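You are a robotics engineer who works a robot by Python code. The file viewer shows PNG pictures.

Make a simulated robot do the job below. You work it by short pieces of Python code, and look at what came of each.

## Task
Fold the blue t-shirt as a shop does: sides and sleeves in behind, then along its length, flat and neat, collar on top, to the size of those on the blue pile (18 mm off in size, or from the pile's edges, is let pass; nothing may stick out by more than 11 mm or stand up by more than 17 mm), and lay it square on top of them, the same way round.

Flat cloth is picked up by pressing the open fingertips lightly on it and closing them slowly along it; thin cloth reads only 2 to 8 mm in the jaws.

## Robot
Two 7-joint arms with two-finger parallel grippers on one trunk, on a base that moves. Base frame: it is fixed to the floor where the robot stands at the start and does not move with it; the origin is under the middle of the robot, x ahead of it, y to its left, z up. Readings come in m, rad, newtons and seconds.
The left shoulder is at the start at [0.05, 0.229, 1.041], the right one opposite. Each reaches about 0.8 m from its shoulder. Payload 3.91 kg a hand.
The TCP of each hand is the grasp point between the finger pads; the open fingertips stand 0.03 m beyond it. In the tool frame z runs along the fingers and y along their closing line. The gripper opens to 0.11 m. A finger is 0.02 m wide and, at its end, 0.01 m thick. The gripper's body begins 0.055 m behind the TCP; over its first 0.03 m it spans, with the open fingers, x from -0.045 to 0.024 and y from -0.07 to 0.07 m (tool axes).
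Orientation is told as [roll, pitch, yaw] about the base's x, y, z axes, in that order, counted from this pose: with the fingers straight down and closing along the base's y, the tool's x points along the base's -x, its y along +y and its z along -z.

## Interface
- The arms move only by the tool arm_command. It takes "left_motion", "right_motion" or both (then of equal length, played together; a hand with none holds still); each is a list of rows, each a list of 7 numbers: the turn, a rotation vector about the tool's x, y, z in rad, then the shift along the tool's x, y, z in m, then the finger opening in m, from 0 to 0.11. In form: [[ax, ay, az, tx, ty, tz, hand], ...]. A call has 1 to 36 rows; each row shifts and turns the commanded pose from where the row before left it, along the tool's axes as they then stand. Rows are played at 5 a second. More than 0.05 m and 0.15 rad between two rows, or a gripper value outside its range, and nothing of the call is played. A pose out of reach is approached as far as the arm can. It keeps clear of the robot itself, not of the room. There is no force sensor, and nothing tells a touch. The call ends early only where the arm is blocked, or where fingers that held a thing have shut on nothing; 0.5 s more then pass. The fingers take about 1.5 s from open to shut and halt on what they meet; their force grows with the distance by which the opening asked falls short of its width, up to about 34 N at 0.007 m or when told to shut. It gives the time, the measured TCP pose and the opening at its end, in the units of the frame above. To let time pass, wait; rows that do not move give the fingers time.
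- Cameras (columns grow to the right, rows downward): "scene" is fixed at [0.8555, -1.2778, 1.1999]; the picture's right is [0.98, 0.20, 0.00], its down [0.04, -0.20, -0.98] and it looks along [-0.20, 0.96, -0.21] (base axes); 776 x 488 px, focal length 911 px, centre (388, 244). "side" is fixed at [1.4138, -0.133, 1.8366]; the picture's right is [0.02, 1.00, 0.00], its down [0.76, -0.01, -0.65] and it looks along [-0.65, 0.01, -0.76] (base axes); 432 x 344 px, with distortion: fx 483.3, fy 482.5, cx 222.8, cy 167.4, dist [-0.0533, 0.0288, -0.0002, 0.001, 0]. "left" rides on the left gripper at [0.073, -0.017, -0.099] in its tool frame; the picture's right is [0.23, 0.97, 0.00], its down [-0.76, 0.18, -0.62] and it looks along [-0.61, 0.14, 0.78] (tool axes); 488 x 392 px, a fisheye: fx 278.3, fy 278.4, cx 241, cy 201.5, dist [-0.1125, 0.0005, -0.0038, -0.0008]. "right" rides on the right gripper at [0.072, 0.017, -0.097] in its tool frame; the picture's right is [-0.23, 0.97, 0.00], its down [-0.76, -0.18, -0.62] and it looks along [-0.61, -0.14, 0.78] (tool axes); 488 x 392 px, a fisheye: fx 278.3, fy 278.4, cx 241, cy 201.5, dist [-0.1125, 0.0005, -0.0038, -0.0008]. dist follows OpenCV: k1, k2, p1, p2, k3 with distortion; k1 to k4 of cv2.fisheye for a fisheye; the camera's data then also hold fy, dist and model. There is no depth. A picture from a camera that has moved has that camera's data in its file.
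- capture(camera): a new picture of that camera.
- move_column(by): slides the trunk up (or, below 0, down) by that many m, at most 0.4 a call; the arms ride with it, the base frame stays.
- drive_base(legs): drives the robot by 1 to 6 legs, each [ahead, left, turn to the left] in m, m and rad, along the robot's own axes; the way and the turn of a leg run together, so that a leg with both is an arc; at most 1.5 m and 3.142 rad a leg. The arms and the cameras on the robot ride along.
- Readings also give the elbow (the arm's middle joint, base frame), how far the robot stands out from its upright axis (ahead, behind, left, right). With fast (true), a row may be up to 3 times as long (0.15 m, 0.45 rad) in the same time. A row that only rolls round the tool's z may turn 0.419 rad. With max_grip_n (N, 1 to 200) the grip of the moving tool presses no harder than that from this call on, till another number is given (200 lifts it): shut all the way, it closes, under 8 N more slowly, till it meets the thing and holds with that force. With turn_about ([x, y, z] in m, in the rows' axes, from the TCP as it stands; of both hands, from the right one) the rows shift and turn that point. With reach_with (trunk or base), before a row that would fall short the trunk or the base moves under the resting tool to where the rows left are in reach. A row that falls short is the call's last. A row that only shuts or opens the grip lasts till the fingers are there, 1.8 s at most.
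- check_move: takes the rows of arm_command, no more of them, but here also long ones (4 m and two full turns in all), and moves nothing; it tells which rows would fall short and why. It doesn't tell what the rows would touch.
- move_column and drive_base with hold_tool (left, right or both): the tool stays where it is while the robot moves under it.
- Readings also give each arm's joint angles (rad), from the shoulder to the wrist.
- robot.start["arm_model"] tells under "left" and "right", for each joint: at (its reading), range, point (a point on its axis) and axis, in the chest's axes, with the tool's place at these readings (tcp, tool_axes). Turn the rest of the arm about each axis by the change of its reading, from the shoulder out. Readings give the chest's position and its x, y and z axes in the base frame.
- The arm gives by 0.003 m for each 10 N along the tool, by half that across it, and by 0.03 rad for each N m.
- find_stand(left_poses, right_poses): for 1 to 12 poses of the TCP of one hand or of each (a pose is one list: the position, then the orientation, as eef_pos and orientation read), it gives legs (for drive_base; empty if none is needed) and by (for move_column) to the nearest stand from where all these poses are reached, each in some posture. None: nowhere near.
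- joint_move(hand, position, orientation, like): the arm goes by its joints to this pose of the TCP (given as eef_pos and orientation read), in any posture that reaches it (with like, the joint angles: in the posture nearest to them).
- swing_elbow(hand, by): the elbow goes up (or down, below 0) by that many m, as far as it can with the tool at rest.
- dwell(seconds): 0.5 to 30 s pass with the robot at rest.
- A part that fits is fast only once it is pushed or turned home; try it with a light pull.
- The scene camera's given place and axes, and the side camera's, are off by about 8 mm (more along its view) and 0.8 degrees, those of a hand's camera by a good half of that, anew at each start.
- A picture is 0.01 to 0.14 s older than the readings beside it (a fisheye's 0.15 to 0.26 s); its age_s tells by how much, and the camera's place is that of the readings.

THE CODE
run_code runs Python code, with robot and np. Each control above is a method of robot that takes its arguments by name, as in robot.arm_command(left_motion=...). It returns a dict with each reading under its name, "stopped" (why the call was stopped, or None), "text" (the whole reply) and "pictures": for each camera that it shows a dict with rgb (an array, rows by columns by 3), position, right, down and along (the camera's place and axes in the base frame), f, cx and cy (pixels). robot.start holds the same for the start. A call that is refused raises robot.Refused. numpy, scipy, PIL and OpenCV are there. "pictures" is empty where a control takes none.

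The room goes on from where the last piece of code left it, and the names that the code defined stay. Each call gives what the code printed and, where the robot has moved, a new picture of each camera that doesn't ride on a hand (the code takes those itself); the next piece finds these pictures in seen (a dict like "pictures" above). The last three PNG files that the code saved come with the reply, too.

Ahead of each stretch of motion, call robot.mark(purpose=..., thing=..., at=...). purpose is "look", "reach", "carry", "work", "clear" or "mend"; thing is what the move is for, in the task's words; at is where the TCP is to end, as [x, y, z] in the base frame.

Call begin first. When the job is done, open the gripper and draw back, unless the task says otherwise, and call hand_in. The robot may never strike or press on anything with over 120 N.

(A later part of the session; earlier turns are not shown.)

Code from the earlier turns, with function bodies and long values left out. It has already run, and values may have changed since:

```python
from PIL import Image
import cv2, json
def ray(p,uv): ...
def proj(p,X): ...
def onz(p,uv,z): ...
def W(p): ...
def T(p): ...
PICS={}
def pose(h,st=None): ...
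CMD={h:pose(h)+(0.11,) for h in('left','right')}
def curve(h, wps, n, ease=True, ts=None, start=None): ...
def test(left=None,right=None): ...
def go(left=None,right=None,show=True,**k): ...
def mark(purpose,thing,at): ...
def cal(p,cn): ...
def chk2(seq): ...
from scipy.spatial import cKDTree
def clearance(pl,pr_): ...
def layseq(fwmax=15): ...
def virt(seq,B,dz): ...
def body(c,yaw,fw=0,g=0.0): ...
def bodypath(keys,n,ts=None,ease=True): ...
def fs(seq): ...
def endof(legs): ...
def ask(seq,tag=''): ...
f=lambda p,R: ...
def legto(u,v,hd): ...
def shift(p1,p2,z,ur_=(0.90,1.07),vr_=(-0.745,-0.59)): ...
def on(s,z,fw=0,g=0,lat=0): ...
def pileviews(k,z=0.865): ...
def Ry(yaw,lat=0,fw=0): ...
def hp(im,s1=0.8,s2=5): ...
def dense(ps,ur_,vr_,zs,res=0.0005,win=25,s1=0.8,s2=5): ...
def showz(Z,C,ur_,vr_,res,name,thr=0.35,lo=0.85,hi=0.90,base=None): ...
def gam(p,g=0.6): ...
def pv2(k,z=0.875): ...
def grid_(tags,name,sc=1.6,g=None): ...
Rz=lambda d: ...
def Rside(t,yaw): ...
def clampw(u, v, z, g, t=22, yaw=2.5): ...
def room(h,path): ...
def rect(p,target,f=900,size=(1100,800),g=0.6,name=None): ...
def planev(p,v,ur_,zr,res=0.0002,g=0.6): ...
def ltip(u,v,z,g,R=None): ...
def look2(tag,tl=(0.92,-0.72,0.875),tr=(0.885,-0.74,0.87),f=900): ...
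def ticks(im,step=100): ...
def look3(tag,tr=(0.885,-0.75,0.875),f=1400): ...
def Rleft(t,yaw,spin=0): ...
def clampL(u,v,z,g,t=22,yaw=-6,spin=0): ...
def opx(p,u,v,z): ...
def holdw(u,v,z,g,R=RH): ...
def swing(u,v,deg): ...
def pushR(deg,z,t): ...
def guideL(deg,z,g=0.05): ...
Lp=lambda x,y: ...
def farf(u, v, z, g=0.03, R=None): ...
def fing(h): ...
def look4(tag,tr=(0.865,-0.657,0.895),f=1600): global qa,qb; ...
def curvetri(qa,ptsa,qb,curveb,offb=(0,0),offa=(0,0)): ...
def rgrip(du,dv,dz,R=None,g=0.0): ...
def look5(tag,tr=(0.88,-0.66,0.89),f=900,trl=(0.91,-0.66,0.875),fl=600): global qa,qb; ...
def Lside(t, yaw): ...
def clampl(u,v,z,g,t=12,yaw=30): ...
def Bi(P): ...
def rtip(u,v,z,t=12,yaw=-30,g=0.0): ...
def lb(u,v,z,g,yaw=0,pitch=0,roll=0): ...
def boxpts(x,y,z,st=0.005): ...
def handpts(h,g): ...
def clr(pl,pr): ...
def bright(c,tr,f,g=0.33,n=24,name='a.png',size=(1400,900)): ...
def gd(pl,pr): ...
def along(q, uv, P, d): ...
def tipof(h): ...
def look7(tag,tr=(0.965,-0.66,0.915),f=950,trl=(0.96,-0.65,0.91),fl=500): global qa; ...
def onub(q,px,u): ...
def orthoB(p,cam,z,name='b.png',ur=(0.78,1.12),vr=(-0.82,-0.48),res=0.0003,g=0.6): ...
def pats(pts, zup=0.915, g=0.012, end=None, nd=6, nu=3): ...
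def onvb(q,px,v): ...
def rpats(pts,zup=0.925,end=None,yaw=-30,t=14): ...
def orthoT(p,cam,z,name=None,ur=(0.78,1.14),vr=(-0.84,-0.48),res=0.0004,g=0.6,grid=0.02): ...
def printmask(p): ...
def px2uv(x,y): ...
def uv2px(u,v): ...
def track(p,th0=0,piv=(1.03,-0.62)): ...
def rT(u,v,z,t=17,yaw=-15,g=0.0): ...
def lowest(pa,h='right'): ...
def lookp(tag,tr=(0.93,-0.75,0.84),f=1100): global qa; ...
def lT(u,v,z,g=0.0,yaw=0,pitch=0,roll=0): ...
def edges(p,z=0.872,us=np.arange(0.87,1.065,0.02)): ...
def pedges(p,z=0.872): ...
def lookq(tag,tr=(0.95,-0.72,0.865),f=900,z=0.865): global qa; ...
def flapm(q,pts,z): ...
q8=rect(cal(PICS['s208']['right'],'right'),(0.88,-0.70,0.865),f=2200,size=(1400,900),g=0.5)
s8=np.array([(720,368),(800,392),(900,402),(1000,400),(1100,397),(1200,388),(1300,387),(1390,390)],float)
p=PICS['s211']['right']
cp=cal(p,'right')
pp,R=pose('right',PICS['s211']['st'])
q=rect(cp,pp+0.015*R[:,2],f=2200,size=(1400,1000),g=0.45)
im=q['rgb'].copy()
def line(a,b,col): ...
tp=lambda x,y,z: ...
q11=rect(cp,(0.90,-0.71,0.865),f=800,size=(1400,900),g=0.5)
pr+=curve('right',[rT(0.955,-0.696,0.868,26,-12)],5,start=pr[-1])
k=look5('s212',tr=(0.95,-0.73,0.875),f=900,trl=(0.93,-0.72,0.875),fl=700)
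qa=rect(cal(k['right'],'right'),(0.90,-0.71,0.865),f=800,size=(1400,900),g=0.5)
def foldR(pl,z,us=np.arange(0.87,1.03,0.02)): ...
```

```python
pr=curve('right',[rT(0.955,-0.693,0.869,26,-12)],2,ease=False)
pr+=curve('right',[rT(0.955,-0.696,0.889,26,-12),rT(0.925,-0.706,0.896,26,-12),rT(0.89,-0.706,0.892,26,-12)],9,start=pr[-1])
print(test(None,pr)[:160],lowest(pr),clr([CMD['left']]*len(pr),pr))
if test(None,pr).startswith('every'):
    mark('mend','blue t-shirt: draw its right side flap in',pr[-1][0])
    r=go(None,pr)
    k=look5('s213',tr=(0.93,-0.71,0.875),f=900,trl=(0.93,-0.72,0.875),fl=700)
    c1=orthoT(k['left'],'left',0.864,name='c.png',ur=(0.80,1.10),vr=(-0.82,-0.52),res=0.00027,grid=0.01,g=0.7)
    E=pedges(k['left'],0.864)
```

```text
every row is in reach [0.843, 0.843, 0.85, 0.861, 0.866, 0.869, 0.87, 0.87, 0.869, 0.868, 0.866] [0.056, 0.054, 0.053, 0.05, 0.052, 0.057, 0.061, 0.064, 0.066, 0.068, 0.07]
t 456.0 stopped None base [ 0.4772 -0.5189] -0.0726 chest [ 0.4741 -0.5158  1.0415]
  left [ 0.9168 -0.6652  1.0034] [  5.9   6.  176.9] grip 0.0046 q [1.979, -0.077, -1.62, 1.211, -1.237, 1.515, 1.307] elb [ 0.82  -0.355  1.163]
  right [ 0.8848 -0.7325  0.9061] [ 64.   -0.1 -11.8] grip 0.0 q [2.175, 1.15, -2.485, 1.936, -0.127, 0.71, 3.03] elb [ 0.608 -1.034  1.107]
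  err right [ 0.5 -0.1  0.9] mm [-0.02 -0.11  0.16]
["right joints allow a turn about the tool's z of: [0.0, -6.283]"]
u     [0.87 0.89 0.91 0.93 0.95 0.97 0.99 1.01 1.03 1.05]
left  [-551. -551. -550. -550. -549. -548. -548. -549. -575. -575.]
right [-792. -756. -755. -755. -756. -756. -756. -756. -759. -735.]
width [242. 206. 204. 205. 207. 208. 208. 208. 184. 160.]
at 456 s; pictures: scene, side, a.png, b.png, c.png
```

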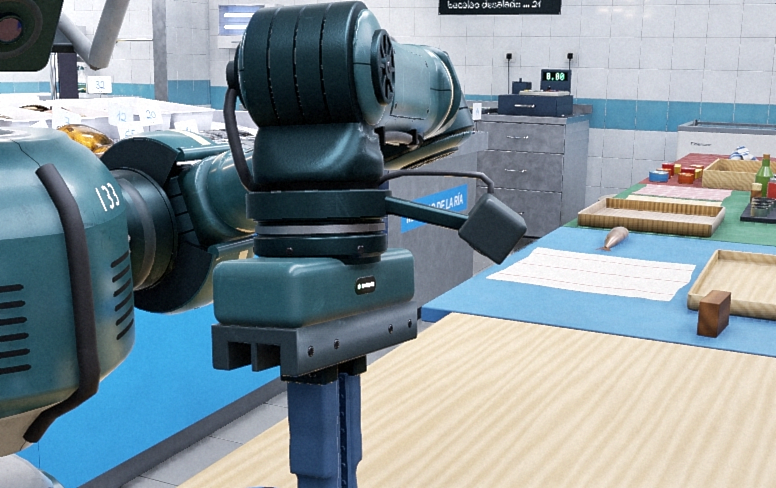

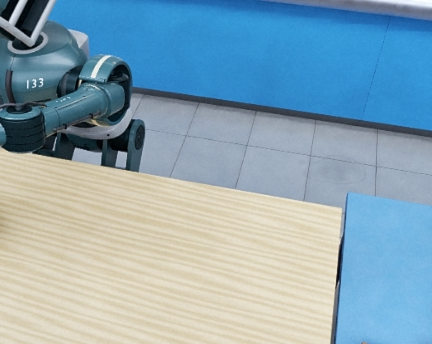

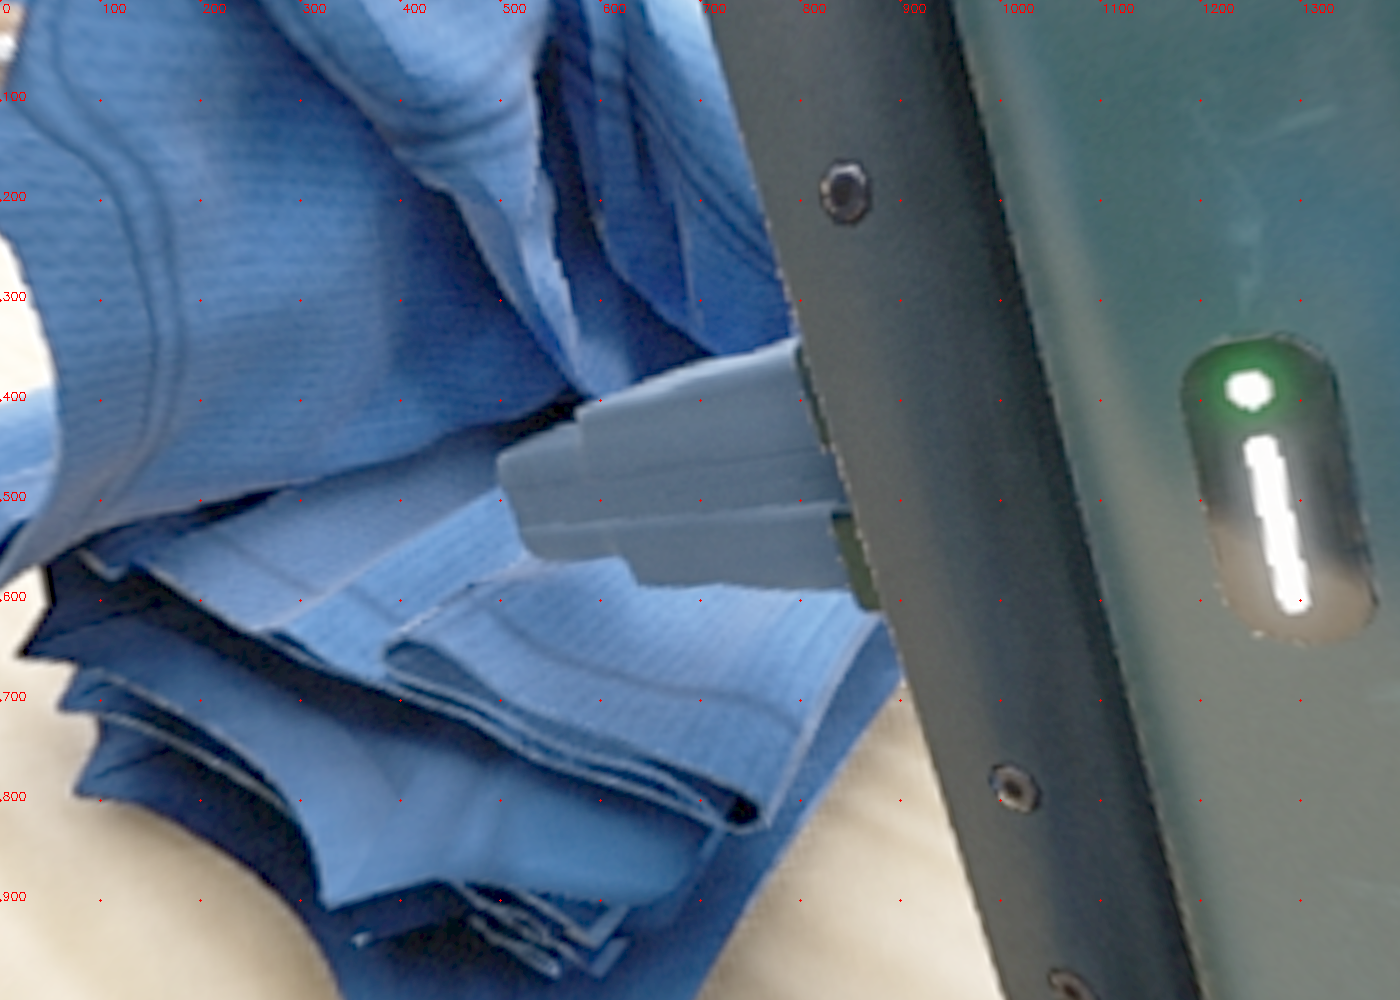

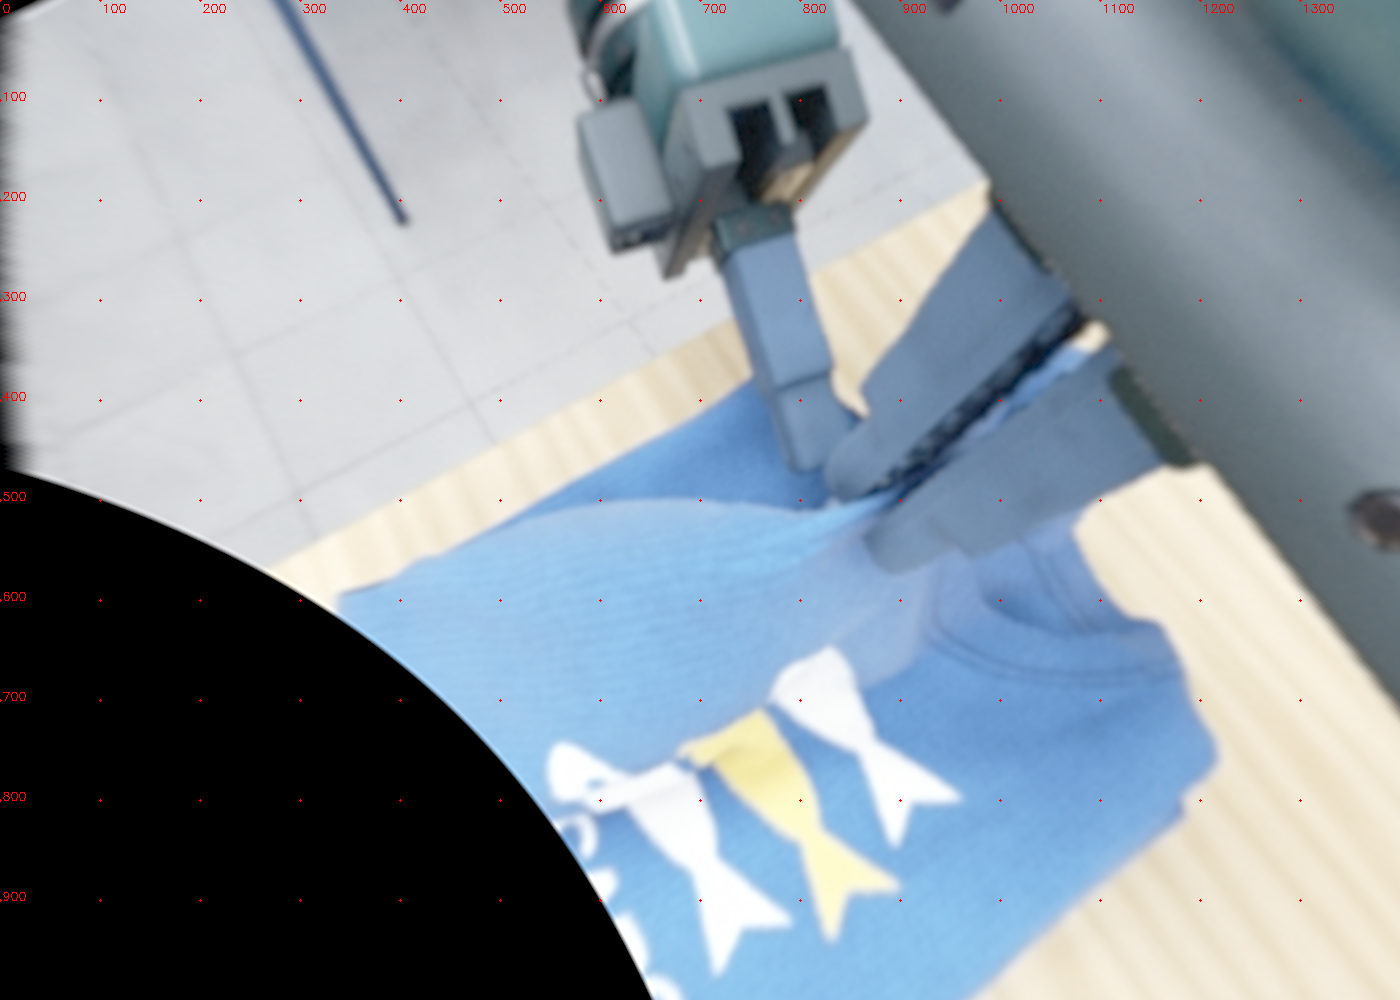

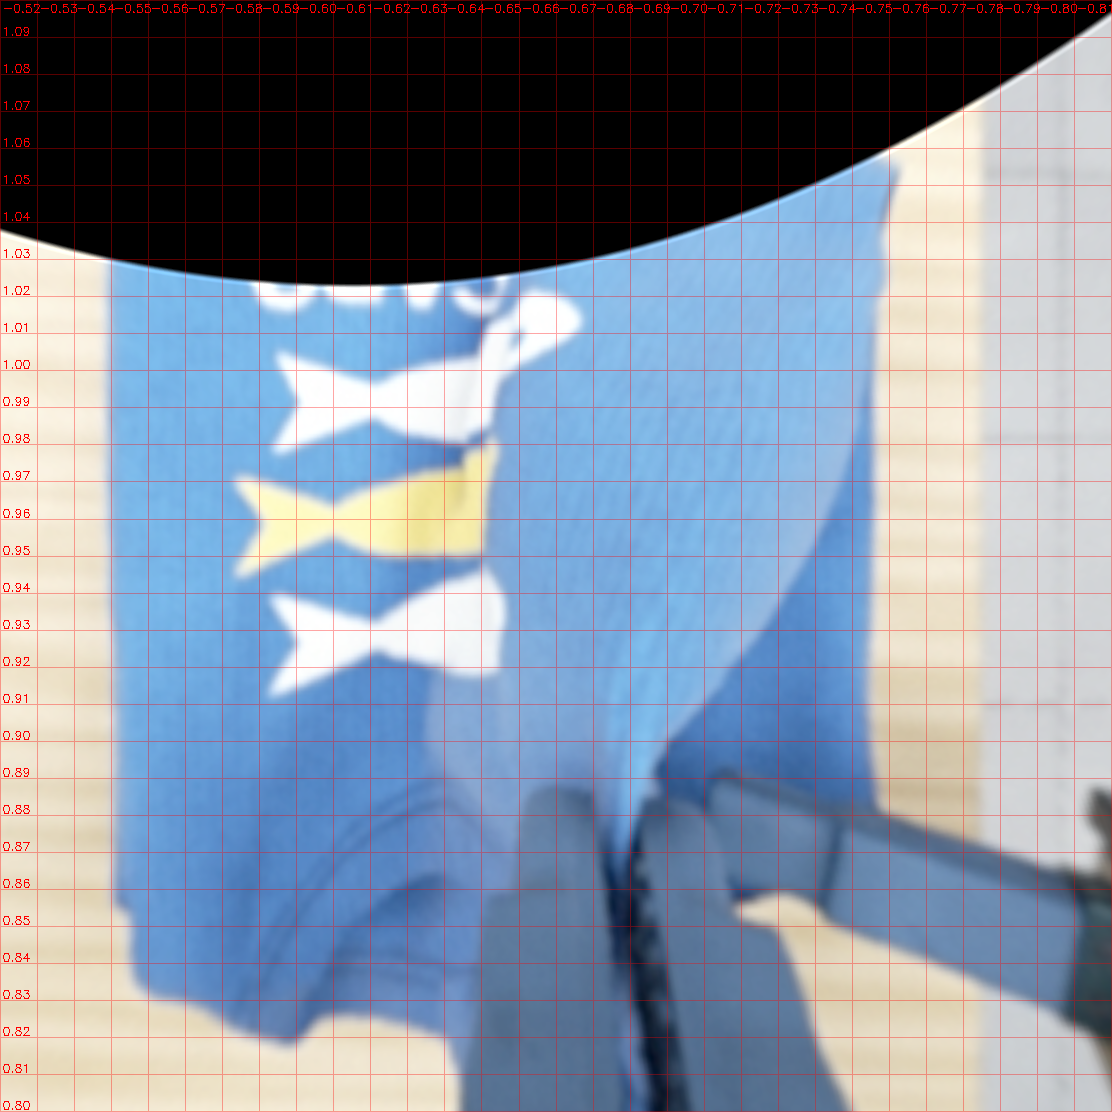

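```python
for z in (0.860,0.865,0.870): print(z,end=' fold ');flapm(qa,[(765,822),(803,735),(880,620)],z)
for z in (0.866,0.872,0.878): print(z,end=' ridge ');flapm(qa,[(265,630),(335,590),(495,490)],z)
pr=curve('right',[rT(0.888,-0.712,0.880,26,-12),rT(0.888,-0.712,0.8695,26,-12)],4)
pr+=curve('right',[rT(0.888,-0.702,0.8695,26,-12)],4,start=pr[-1])
print(test(None,pr)[:160],lowest(pr))
if test(None,pr).startswith('every'):
    r=go(None,pr)
    k=look5('s214',tr=(0.91,-0.71,0.87),f=900,trl=(0.93,-0.72,0.875),fl=700)
    c1=orthoT(k['left'],'left',0.864,name='c.png',ur=(0.80,1.10),vr=(-0.82,-0.52),res=0.00027,grid=0.01,g=0.7)
    E=pedges(k['left'],0.864)
```

```text
0.86 fold [[0.875, -0.757], [0.894, -0.753], [0.931, -0.752]]
0.865 fold [[0.871, -0.759], [0.89, -0.755], [0.925, -0.754]]
0.87 fold [[0.867, -0.761], [0.885, -0.757], [0.918, -0.756]]
0.866 ridge [[0.859, -0.659], [0.874, -0.66], [0.921, -0.658]]
0.872 ridge [[0.855, -0.667], [0.87, -0.668], [0.913, -0.666]]
0.878 ridge [[0.851, -0.675], [0.865, -0.676], [0.906, -0.674]]
every row is in reach [0.862, 0.856, 0.849, 0.844, 0.844, 0.844, 0.844, 0.844]
t 458.0 stopped None base [ 0.4772 -0.5189] -0.0726 chest [ 0.474  -0.5158  1.0411]
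  left [ 0.9166 -0.6652  1.0034] [  5.9   6.  176.9] grip 0.0046 q [1.979, -0.077, -1.618, 1.211, -1.237, 1.515, 1.307] elb [ 0.82  -0.356  1.162]
  right [ 0.8831 -0.73    0.885 ] [ 64.1  -0.1 -11.9] grip 0.0 q [2.122, 1.134, -2.499, 1.934, -0.08, 0.681, 2.943] elb [ 0.615 -1.032  1.102]
  err right [ 0.7 -1.6  2.3] mm [ 0.09 -0.14  0.1 ]
["right joints allow a turn about the tool's z of: [0.0, -6.283]"]
u     [0.87 0.89 0.91 0.93 0.95 0.97 0.99 1.01 1.03 1.05]
left  [-551. -551. -551. -550. -549. -549. -548. -549. -575. -575.]
right [-792. -750. -750. -752. -754. -756. -756. -757. -759. -735.]
width [241. 200. 200. 202. 204. 207. 208. 208. 184. 160.]
at 458 s; pictures: scene, side, a.png, b.png, c.png
```

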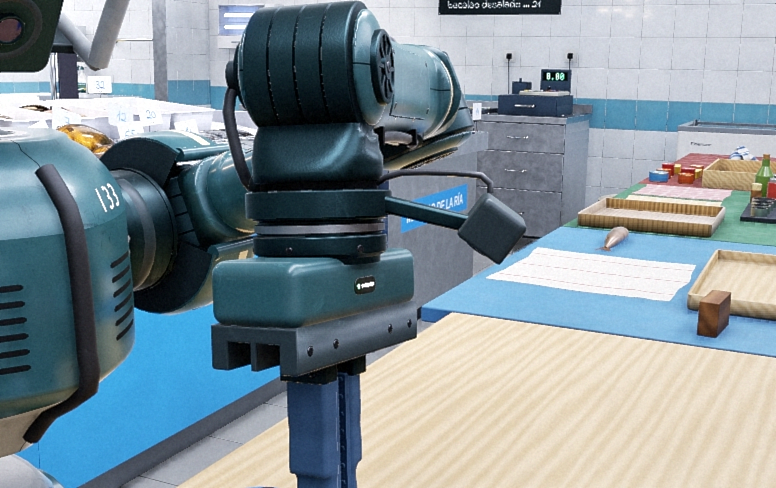

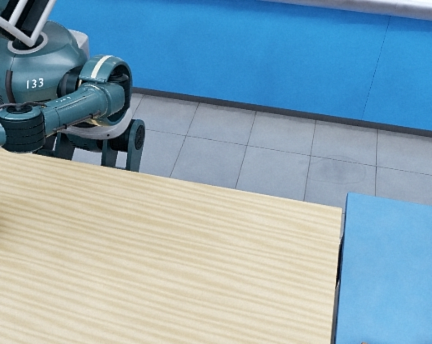

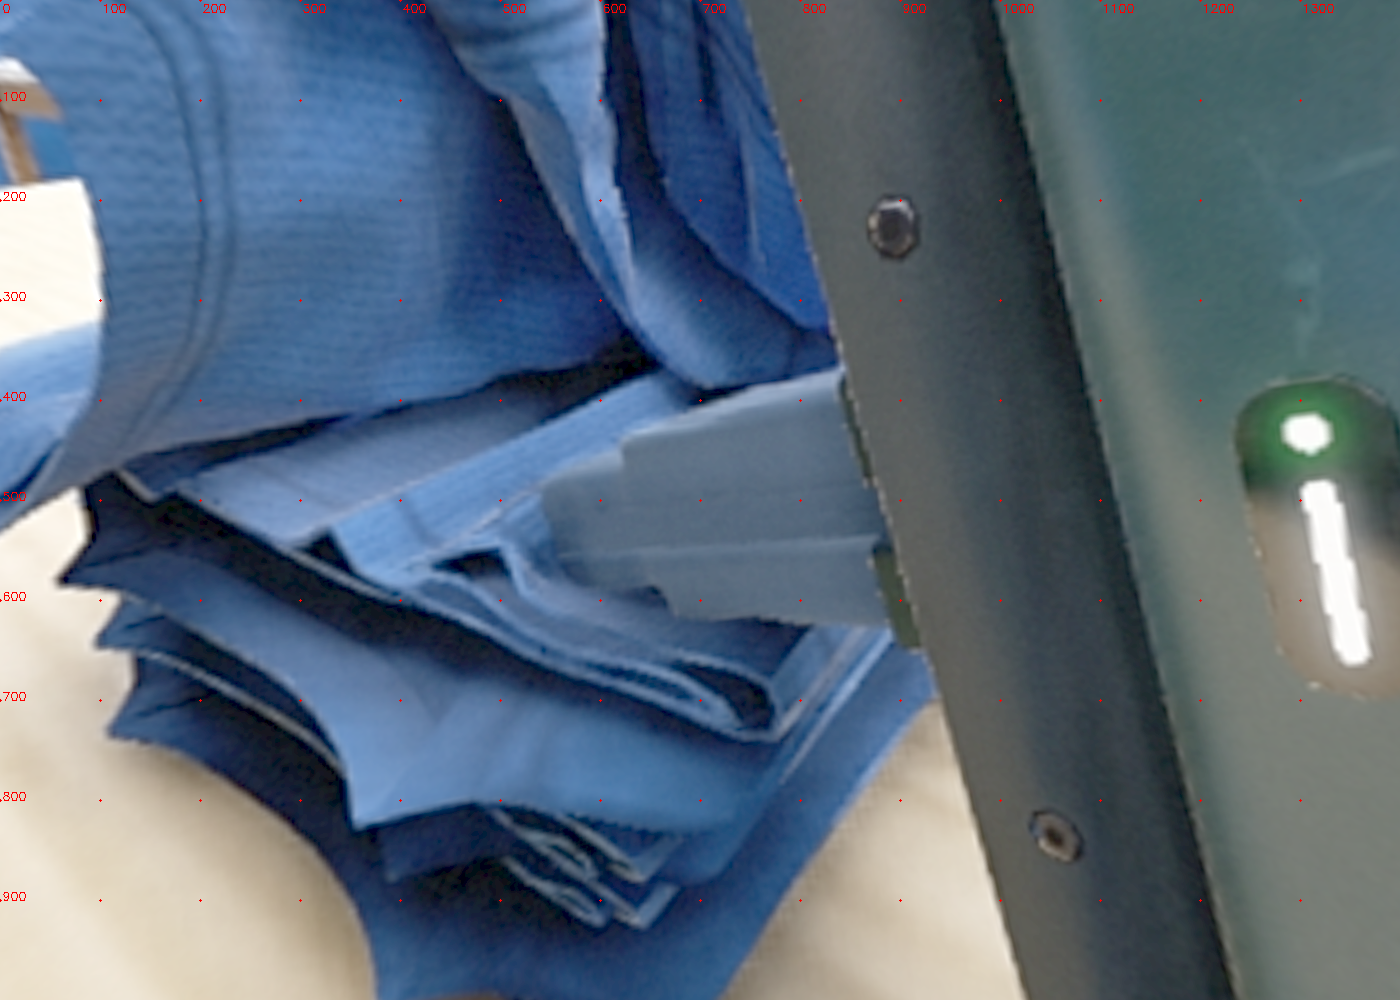

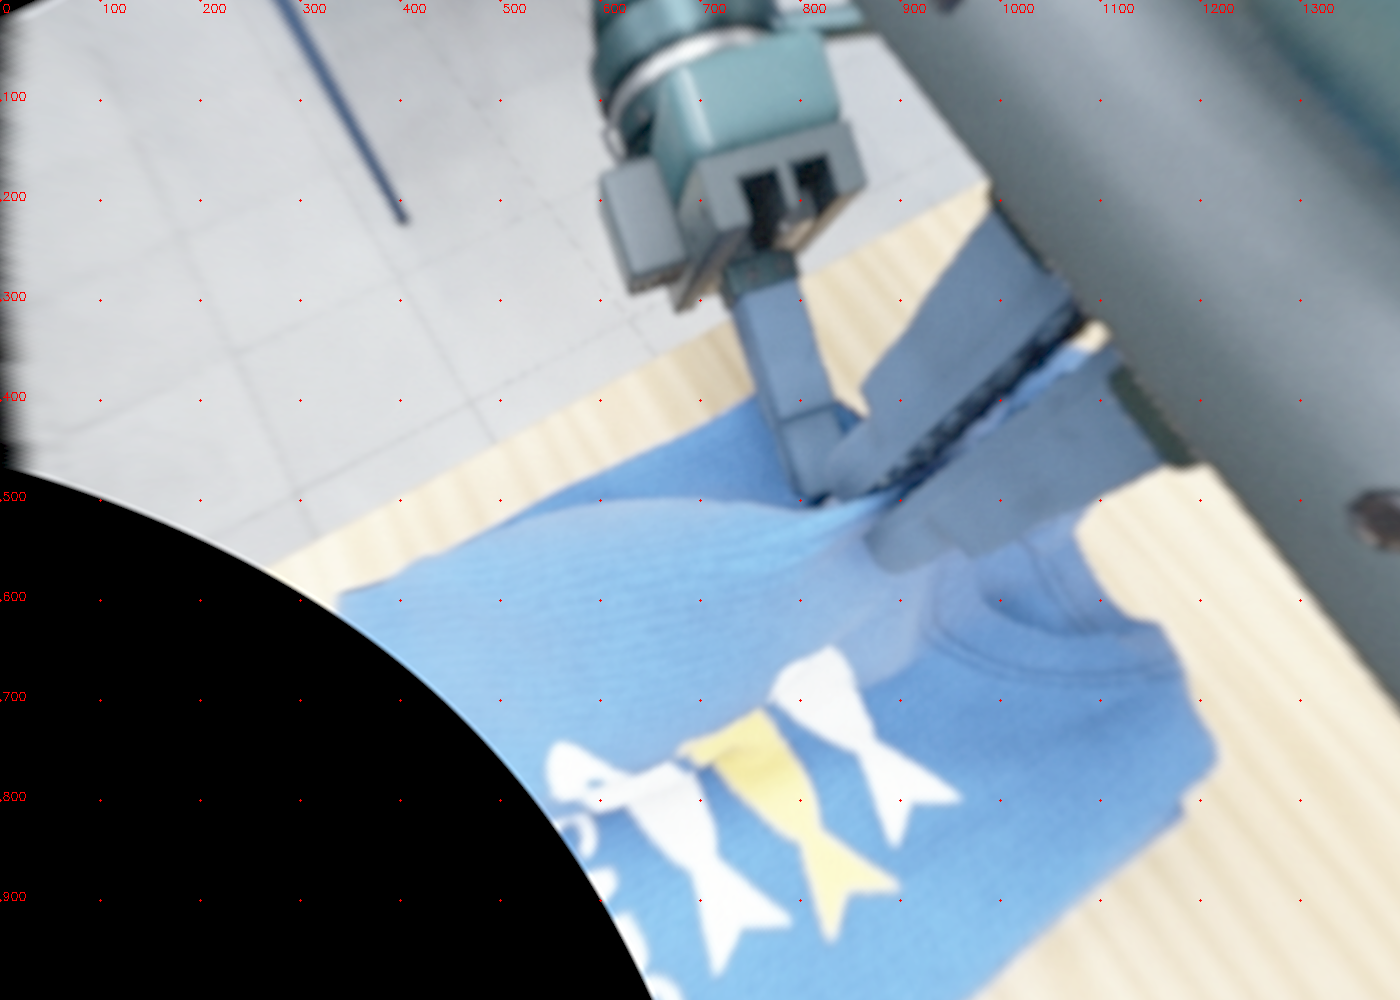

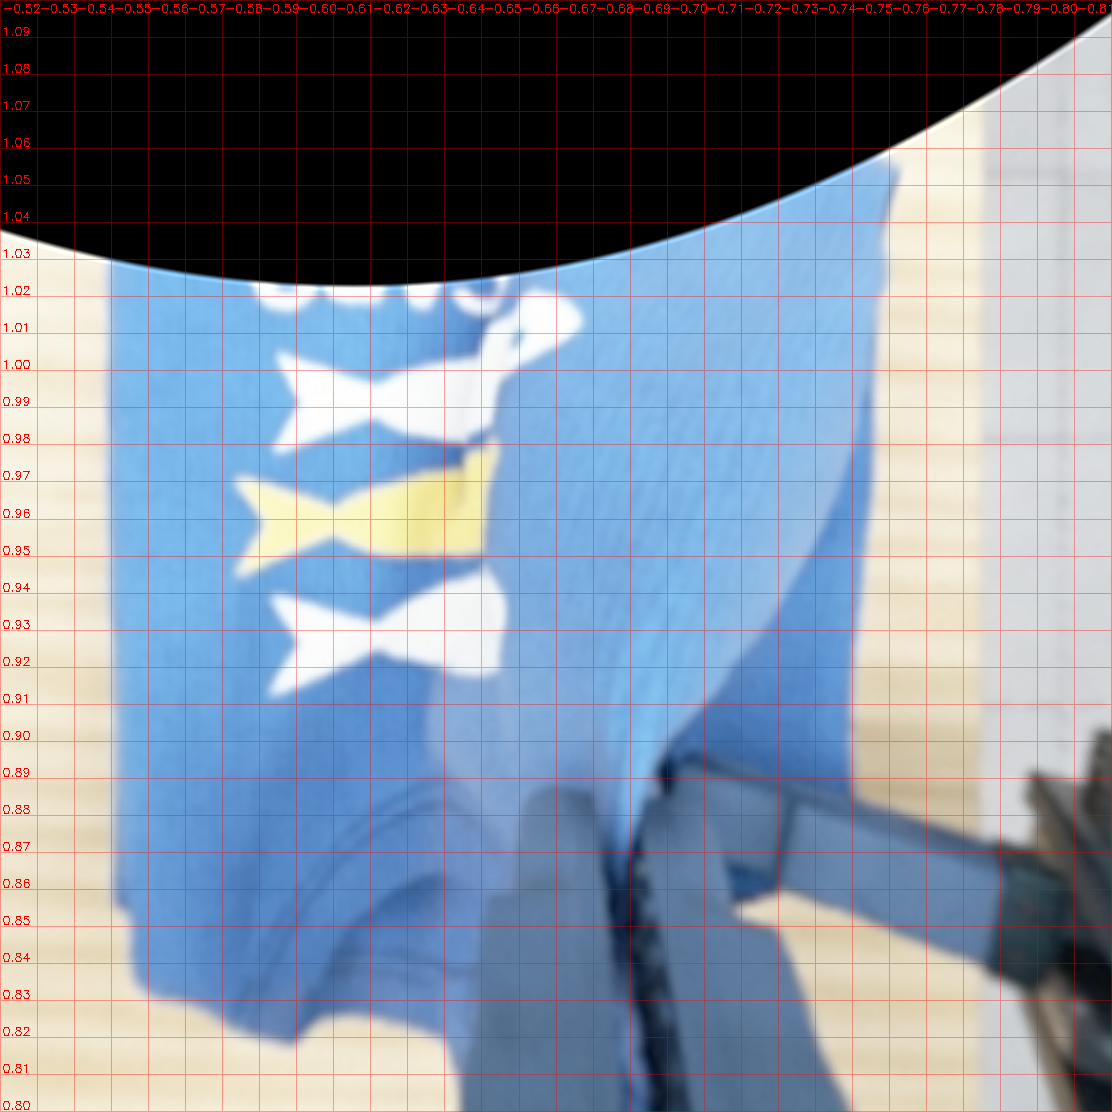

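```python
pr=curve('right',[rT(0.888,-0.704,0.887,26,-12),rT(0.91,-0.745,0.90,21,-13,0.0),rT(0.975,-0.80,0.90,12,-14,0.02)],12)
print(test(None,pr)[:160],lowest(pr))
mark('reach','blue t-shirt: its right sleeve',pr[-1][0])
r=go(None,pr)
k=look5('s215',tr=(0.96,-0.70,0.885),f=1300,trl=(0.93,-0.72,0.875),fl=700)
c1=orthoT(k['left'],'left',0.864,name='c.png',ur=(0.80,1.10),vr=(-0.82,-0.52),res=0.00027,grid=0.01,g=0.7)
E=pedges(k['left'],0.864)
qa=bright('right',(0.96,-0.70,0.885),1400,g=0.45,n=16,name='a.png',size=(1400,1000));k['qa']=qa
```

```text
every row is in reach [0.85, 0.861, 0.864, 0.866, 0.88, 0.888, 0.886, 0.884, 0.882, 0.879, 0.877, 0.875]
t 460.9 stopped None base [ 0.4772 -0.5189] -0.0726 chest [ 0.4743 -0.5156  1.0429]
  left [ 0.9169 -0.6652  1.0034] [  5.9   6.  176.9] grip 0.0046 q [1.977, -0.077, -1.62, 1.215, -1.239, 1.511, 1.309] elb [ 0.82  -0.355  1.164]
  right [ 0.9688 -0.8287  0.9067] [ 77.9  -0.1 -13.8] grip 0.0189 q [1.801, 1.061, -2.25, 1.347, 0.183, 1.159, 2.756] elb [ 0.65  -1.022  1.068]
  err right [ 0.9 -0.3  0.5] mm [-0.1  -0.09  0.21]
["right joints allow a turn about the tool's z of: [0.349, -6.283]"]
u     [0.87 0.89 0.91 0.93 0.95 0.97 0.99 1.01 1.03 1.05]
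left  [-551. -551. -551. -550. -549. -549. -549. -549. -575. -575.]
right [-754. -752. -753. -755. -755. -756. -756. -756. -759. -735.]
width [204. 202. 202. 205. 206. 208. 207. 208. 184. 160.]
at 461 s; pictures: scene, side, b.png, c.png, a.png
```

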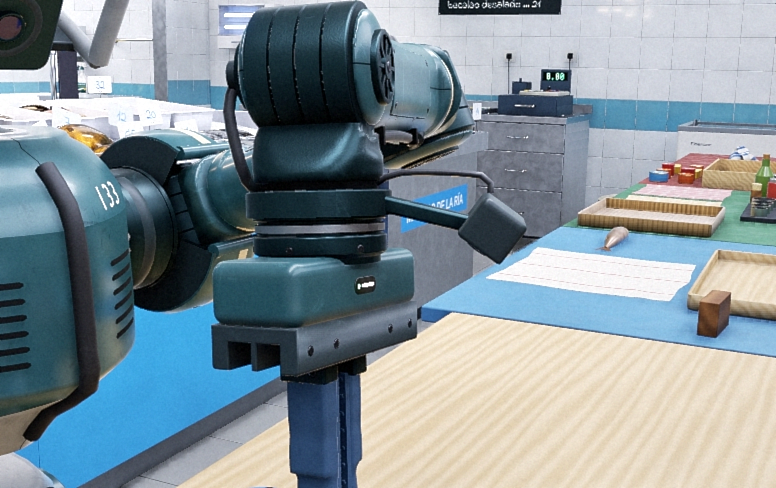

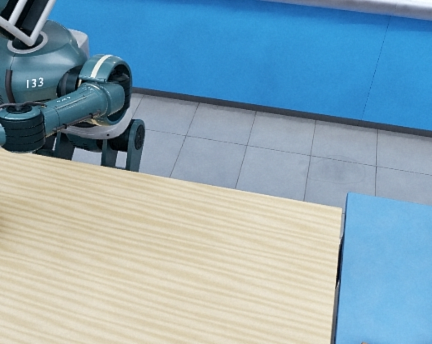

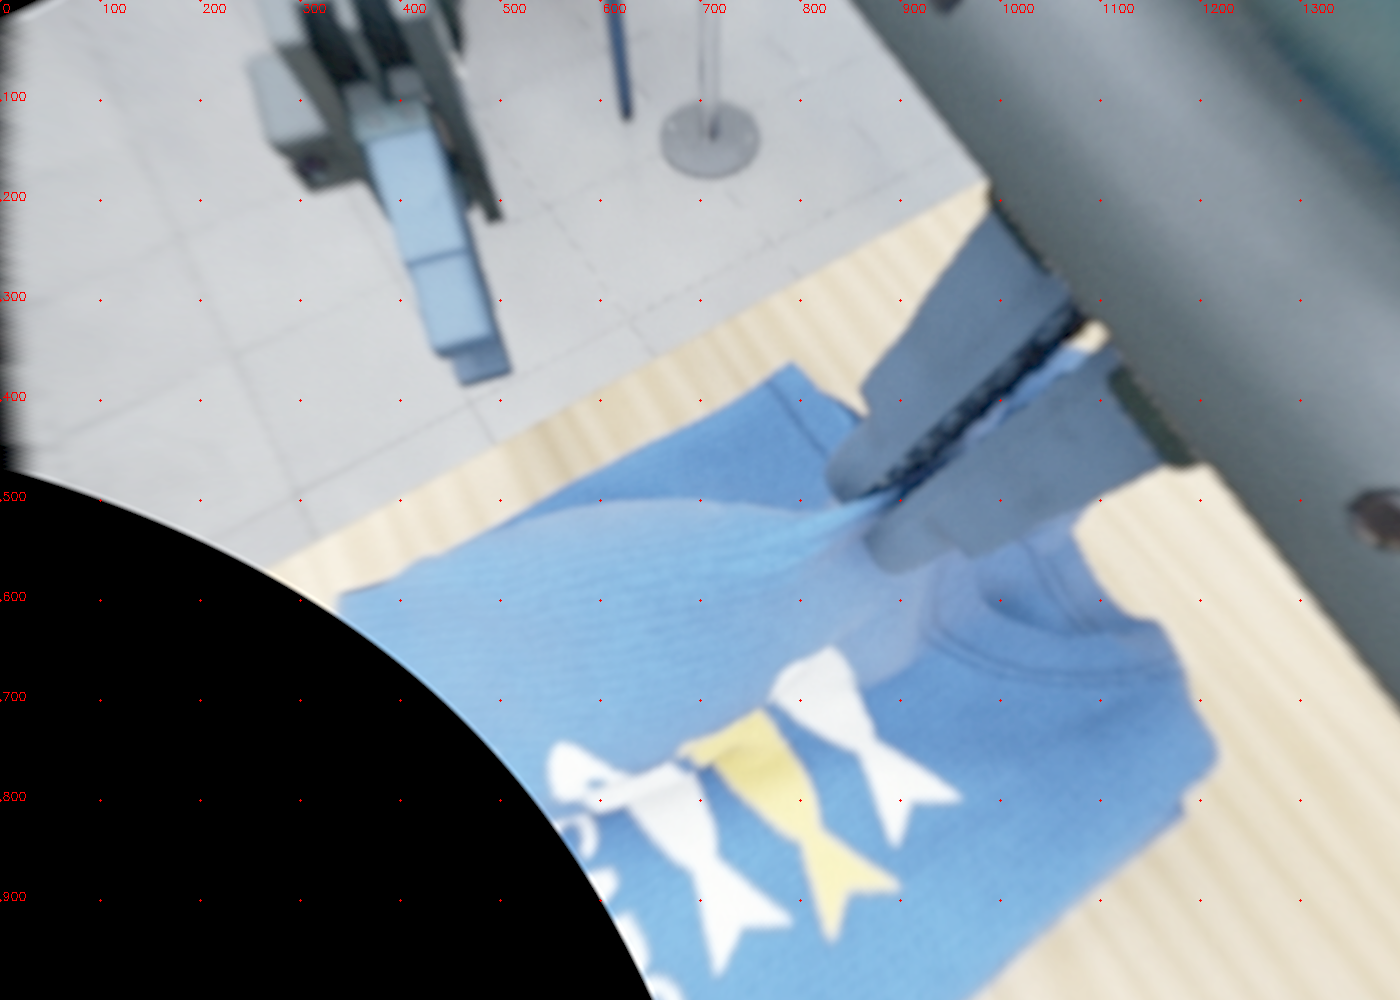

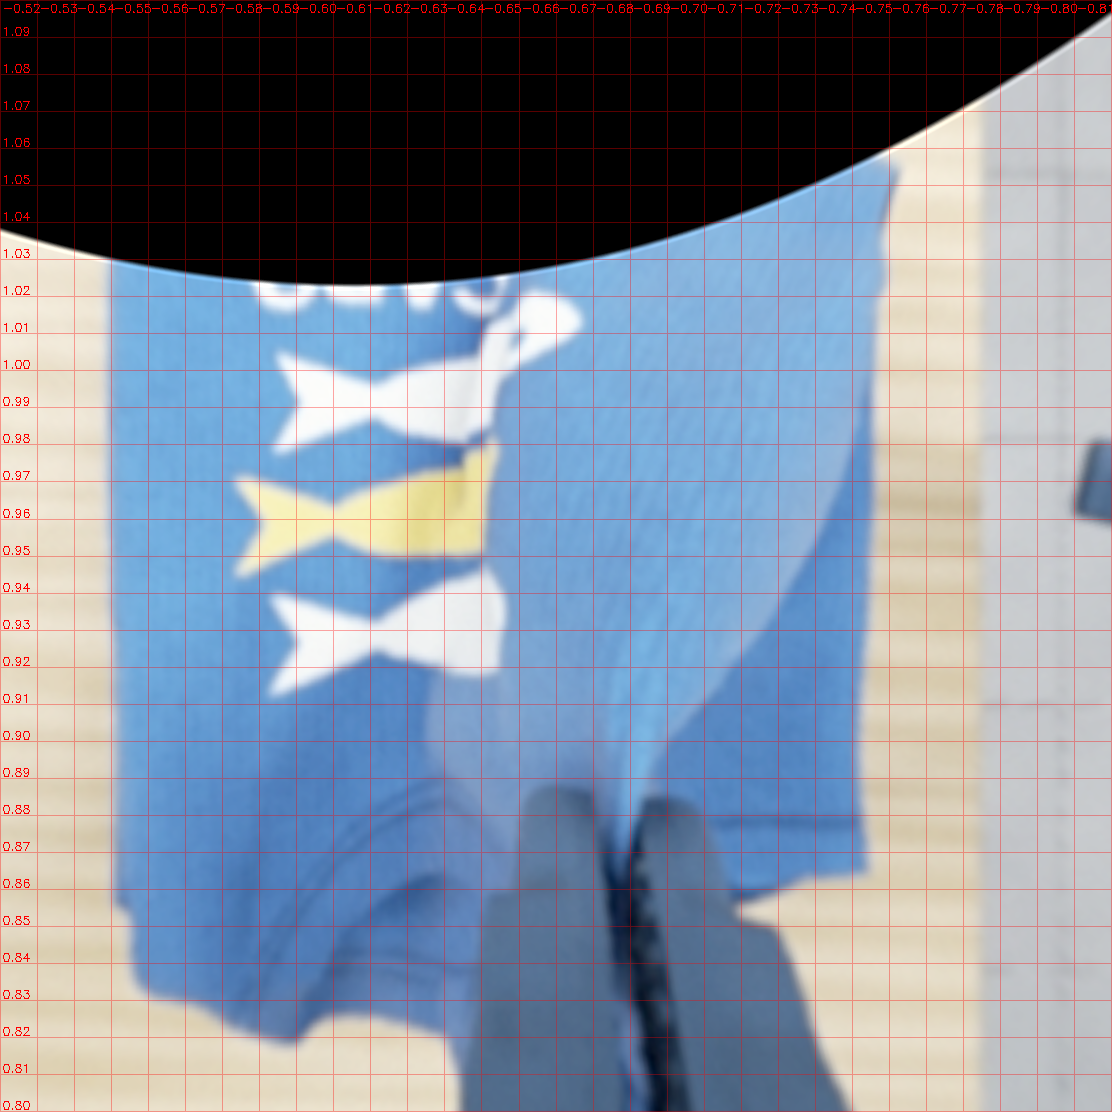

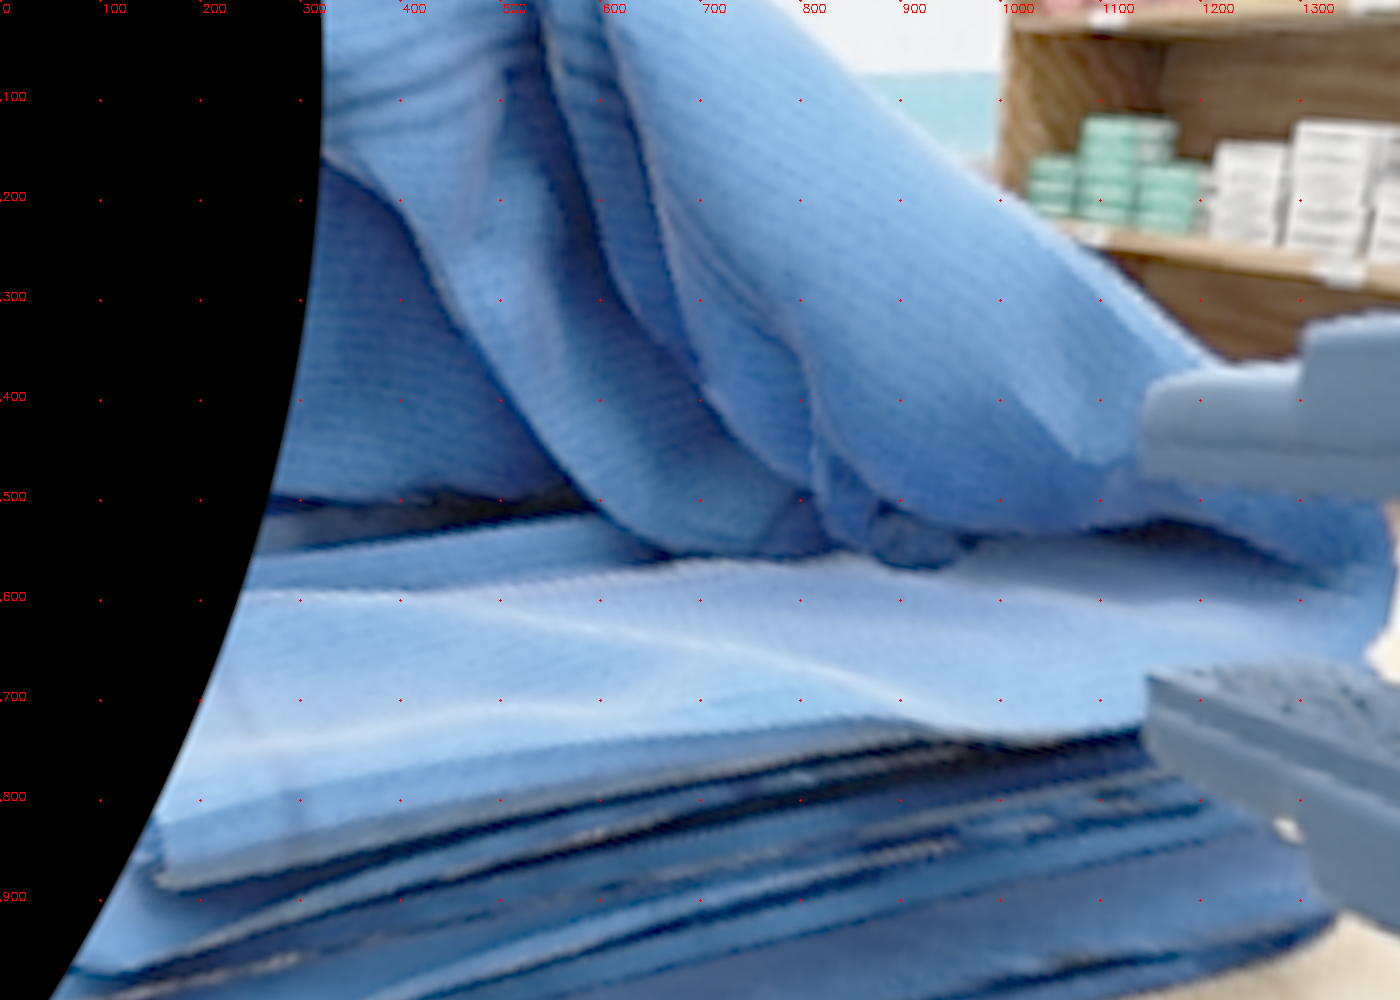

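```python
def epi(qA,ptsA,qB,curveB,dr=(0.08,0.35)):
    cb=np.array(curveB,float);t=np.linspace(0,len(cb)-1,600);C=np.c_[np.interp(t,np.arange(len(cb)),cb[:,0]),np.interp(t,np.arange(len(cb)),cb[:,1])];tr=cKDTree(C);out=[]
    for p in ptsA:
        d=ray(qA,np.array(p,float))[0];ds=np.arange(*dr,0.0004);X=qA['position']+ds[:,None]*d;uv=proj(qB,X);e=tr.query(uv)[0];i=e.argmin();out.append(T(X[i]));print(p,T(X[i]).round(3),round(e[i],1))
    return np.array(out)
q14=PICS['s214']['qa'];q13=PICS['s213']['qa']
O=epi(qa,[(325,155),(400,210),(445,295),(500,390),(560,475),(610,525),(680,552)],q14,[(430,10),(470,70),(505,100),(545,190),(590,280),(640,345),(700,385),(740,388)])
print('len',np.linalg.norm(np.diff(O,axis=0),axis=1).round(3))
for nm,px in dict(K=(822,553),K2=(930,568),K2b=(975,545),ridge1=(300,553),ridge2=(590,515),seam1=(400,595),seam2=(700,560),far=(1340,583)).items():
    print(nm,[T(onz(qa,px,z)).round(3).ravel()[:2] for z in (0.868,0.873,0.878)])
O2=epi(qa,[(300,553),(450,535),(590,515)],q14,[(330,530),(450,470),(560,420),(660,372)])
```

```text
(325, 155) [ 0.909 -0.663  0.94 ] 0.2
(400, 210) [ 0.922 -0.658  0.931] 0.5
(445, 295) [ 0.929 -0.659  0.916] 0.5
(500, 390) [ 0.938 -0.66   0.898] 0.4
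(560, 475) [ 0.947 -0.666  0.882] 0.3
(610, 525) [ 0.953 -0.675  0.874] 0.1
(680, 552) [ 0.97  -0.667  0.865] 0.1
len [0.017 0.017 0.02  0.019 0.013 0.021]
K [array([ 0.99 , -0.688]), array([ 0.983, -0.701]), array([ 0.975, -0.714])]
K2 [array([ 1.004, -0.703]), array([ 0.996, -0.716]), array([ 0.987, -0.728])]
K2b [array([ 1.019, -0.695]), array([ 1.01 , -0.708]), array([ 1.001, -0.721])]
ridge1 [array([ 0.902, -0.648]), array([ 0.9  , -0.664]), array([ 0.898, -0.68 ])]
ridge2 [array([ 0.959, -0.647]), array([ 0.954, -0.663]), array([ 0.948, -0.679])]
seam1 [array([ 0.914, -0.679]), array([ 0.911, -0.693]), array([ 0.908, -0.706])]
seam2 [array([ 0.968, -0.682]), array([ 0.962, -0.696]), array([ 0.956, -0.71 ])]
far [array([ 1.065, -0.739]), array([ 1.053, -0.749]), array([ 1.041, -0.759])]
(300, 553) [ 0.899 -0.67   0.875] 0.2
(450, 535) [ 0.925 -0.67   0.875] 0.2
(590, 515) [ 0.952 -0.668  0.875] 2.5
at 461 s; pictures: none, as the robot has not moved
```

```python
pl=curve('left',[lT(0.915,-0.688,0.962,0.0,-4,6,-6),lT(0.908,-0.706,0.94,0.0,-4,6,-6)],6)
print(test(pl,None)[:80])
mark('mend','blue t-shirt: lay its top layer back',pl[-1][0])
r=go(pl,None)
k=look5('s216',tr=(0.96,-0.70,0.885),f=1300,trl=(0.93,-0.68,0.875),fl=600)
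qa=bright('right',(0.96,-0.70,0.885),1400,g=0.45,n=16,name='a.png',size=(1400,1000));k['qa']=qa
q7=rect(cal(PICS['s207']['right'],'right'),(0.96,-0.70,0.885),f=1600,size=(1400,1000),g=0.45);Image.fromarray(ticks(q7['rgb'])).save('c.png')
```

```text
every row is in reach
t 462.4 stopped None base [ 0.4772 -0.5189] -0.0726 chest [ 0.4742 -0.5155  1.0429]
  left [ 0.9067 -0.7033  0.9683] [  5.8   6.1 176.9] grip 0.0046 q [1.925, -0.192, -1.655, 1.138, -1.271, 1.459, 1.337] elb [ 0.817 -0.391  1.146]
  right [ 0.9686 -0.8287  0.9072] [ 77.9  -0.1 -13.8] grip 0.0189 q [1.805, 1.063, -2.251, 1.349, 0.183, 1.157, 2.758] elb [ 0.65  -1.022  1.069]
  err left [ 1.6 -0.6 -1.4] mm [ 0.24 -0.12  0.29]
["left joints allow a turn about the tool's z of: [4.363, -1.745]"]
at 462 s; pictures: scene, side, b.png, a.png, c.png
```

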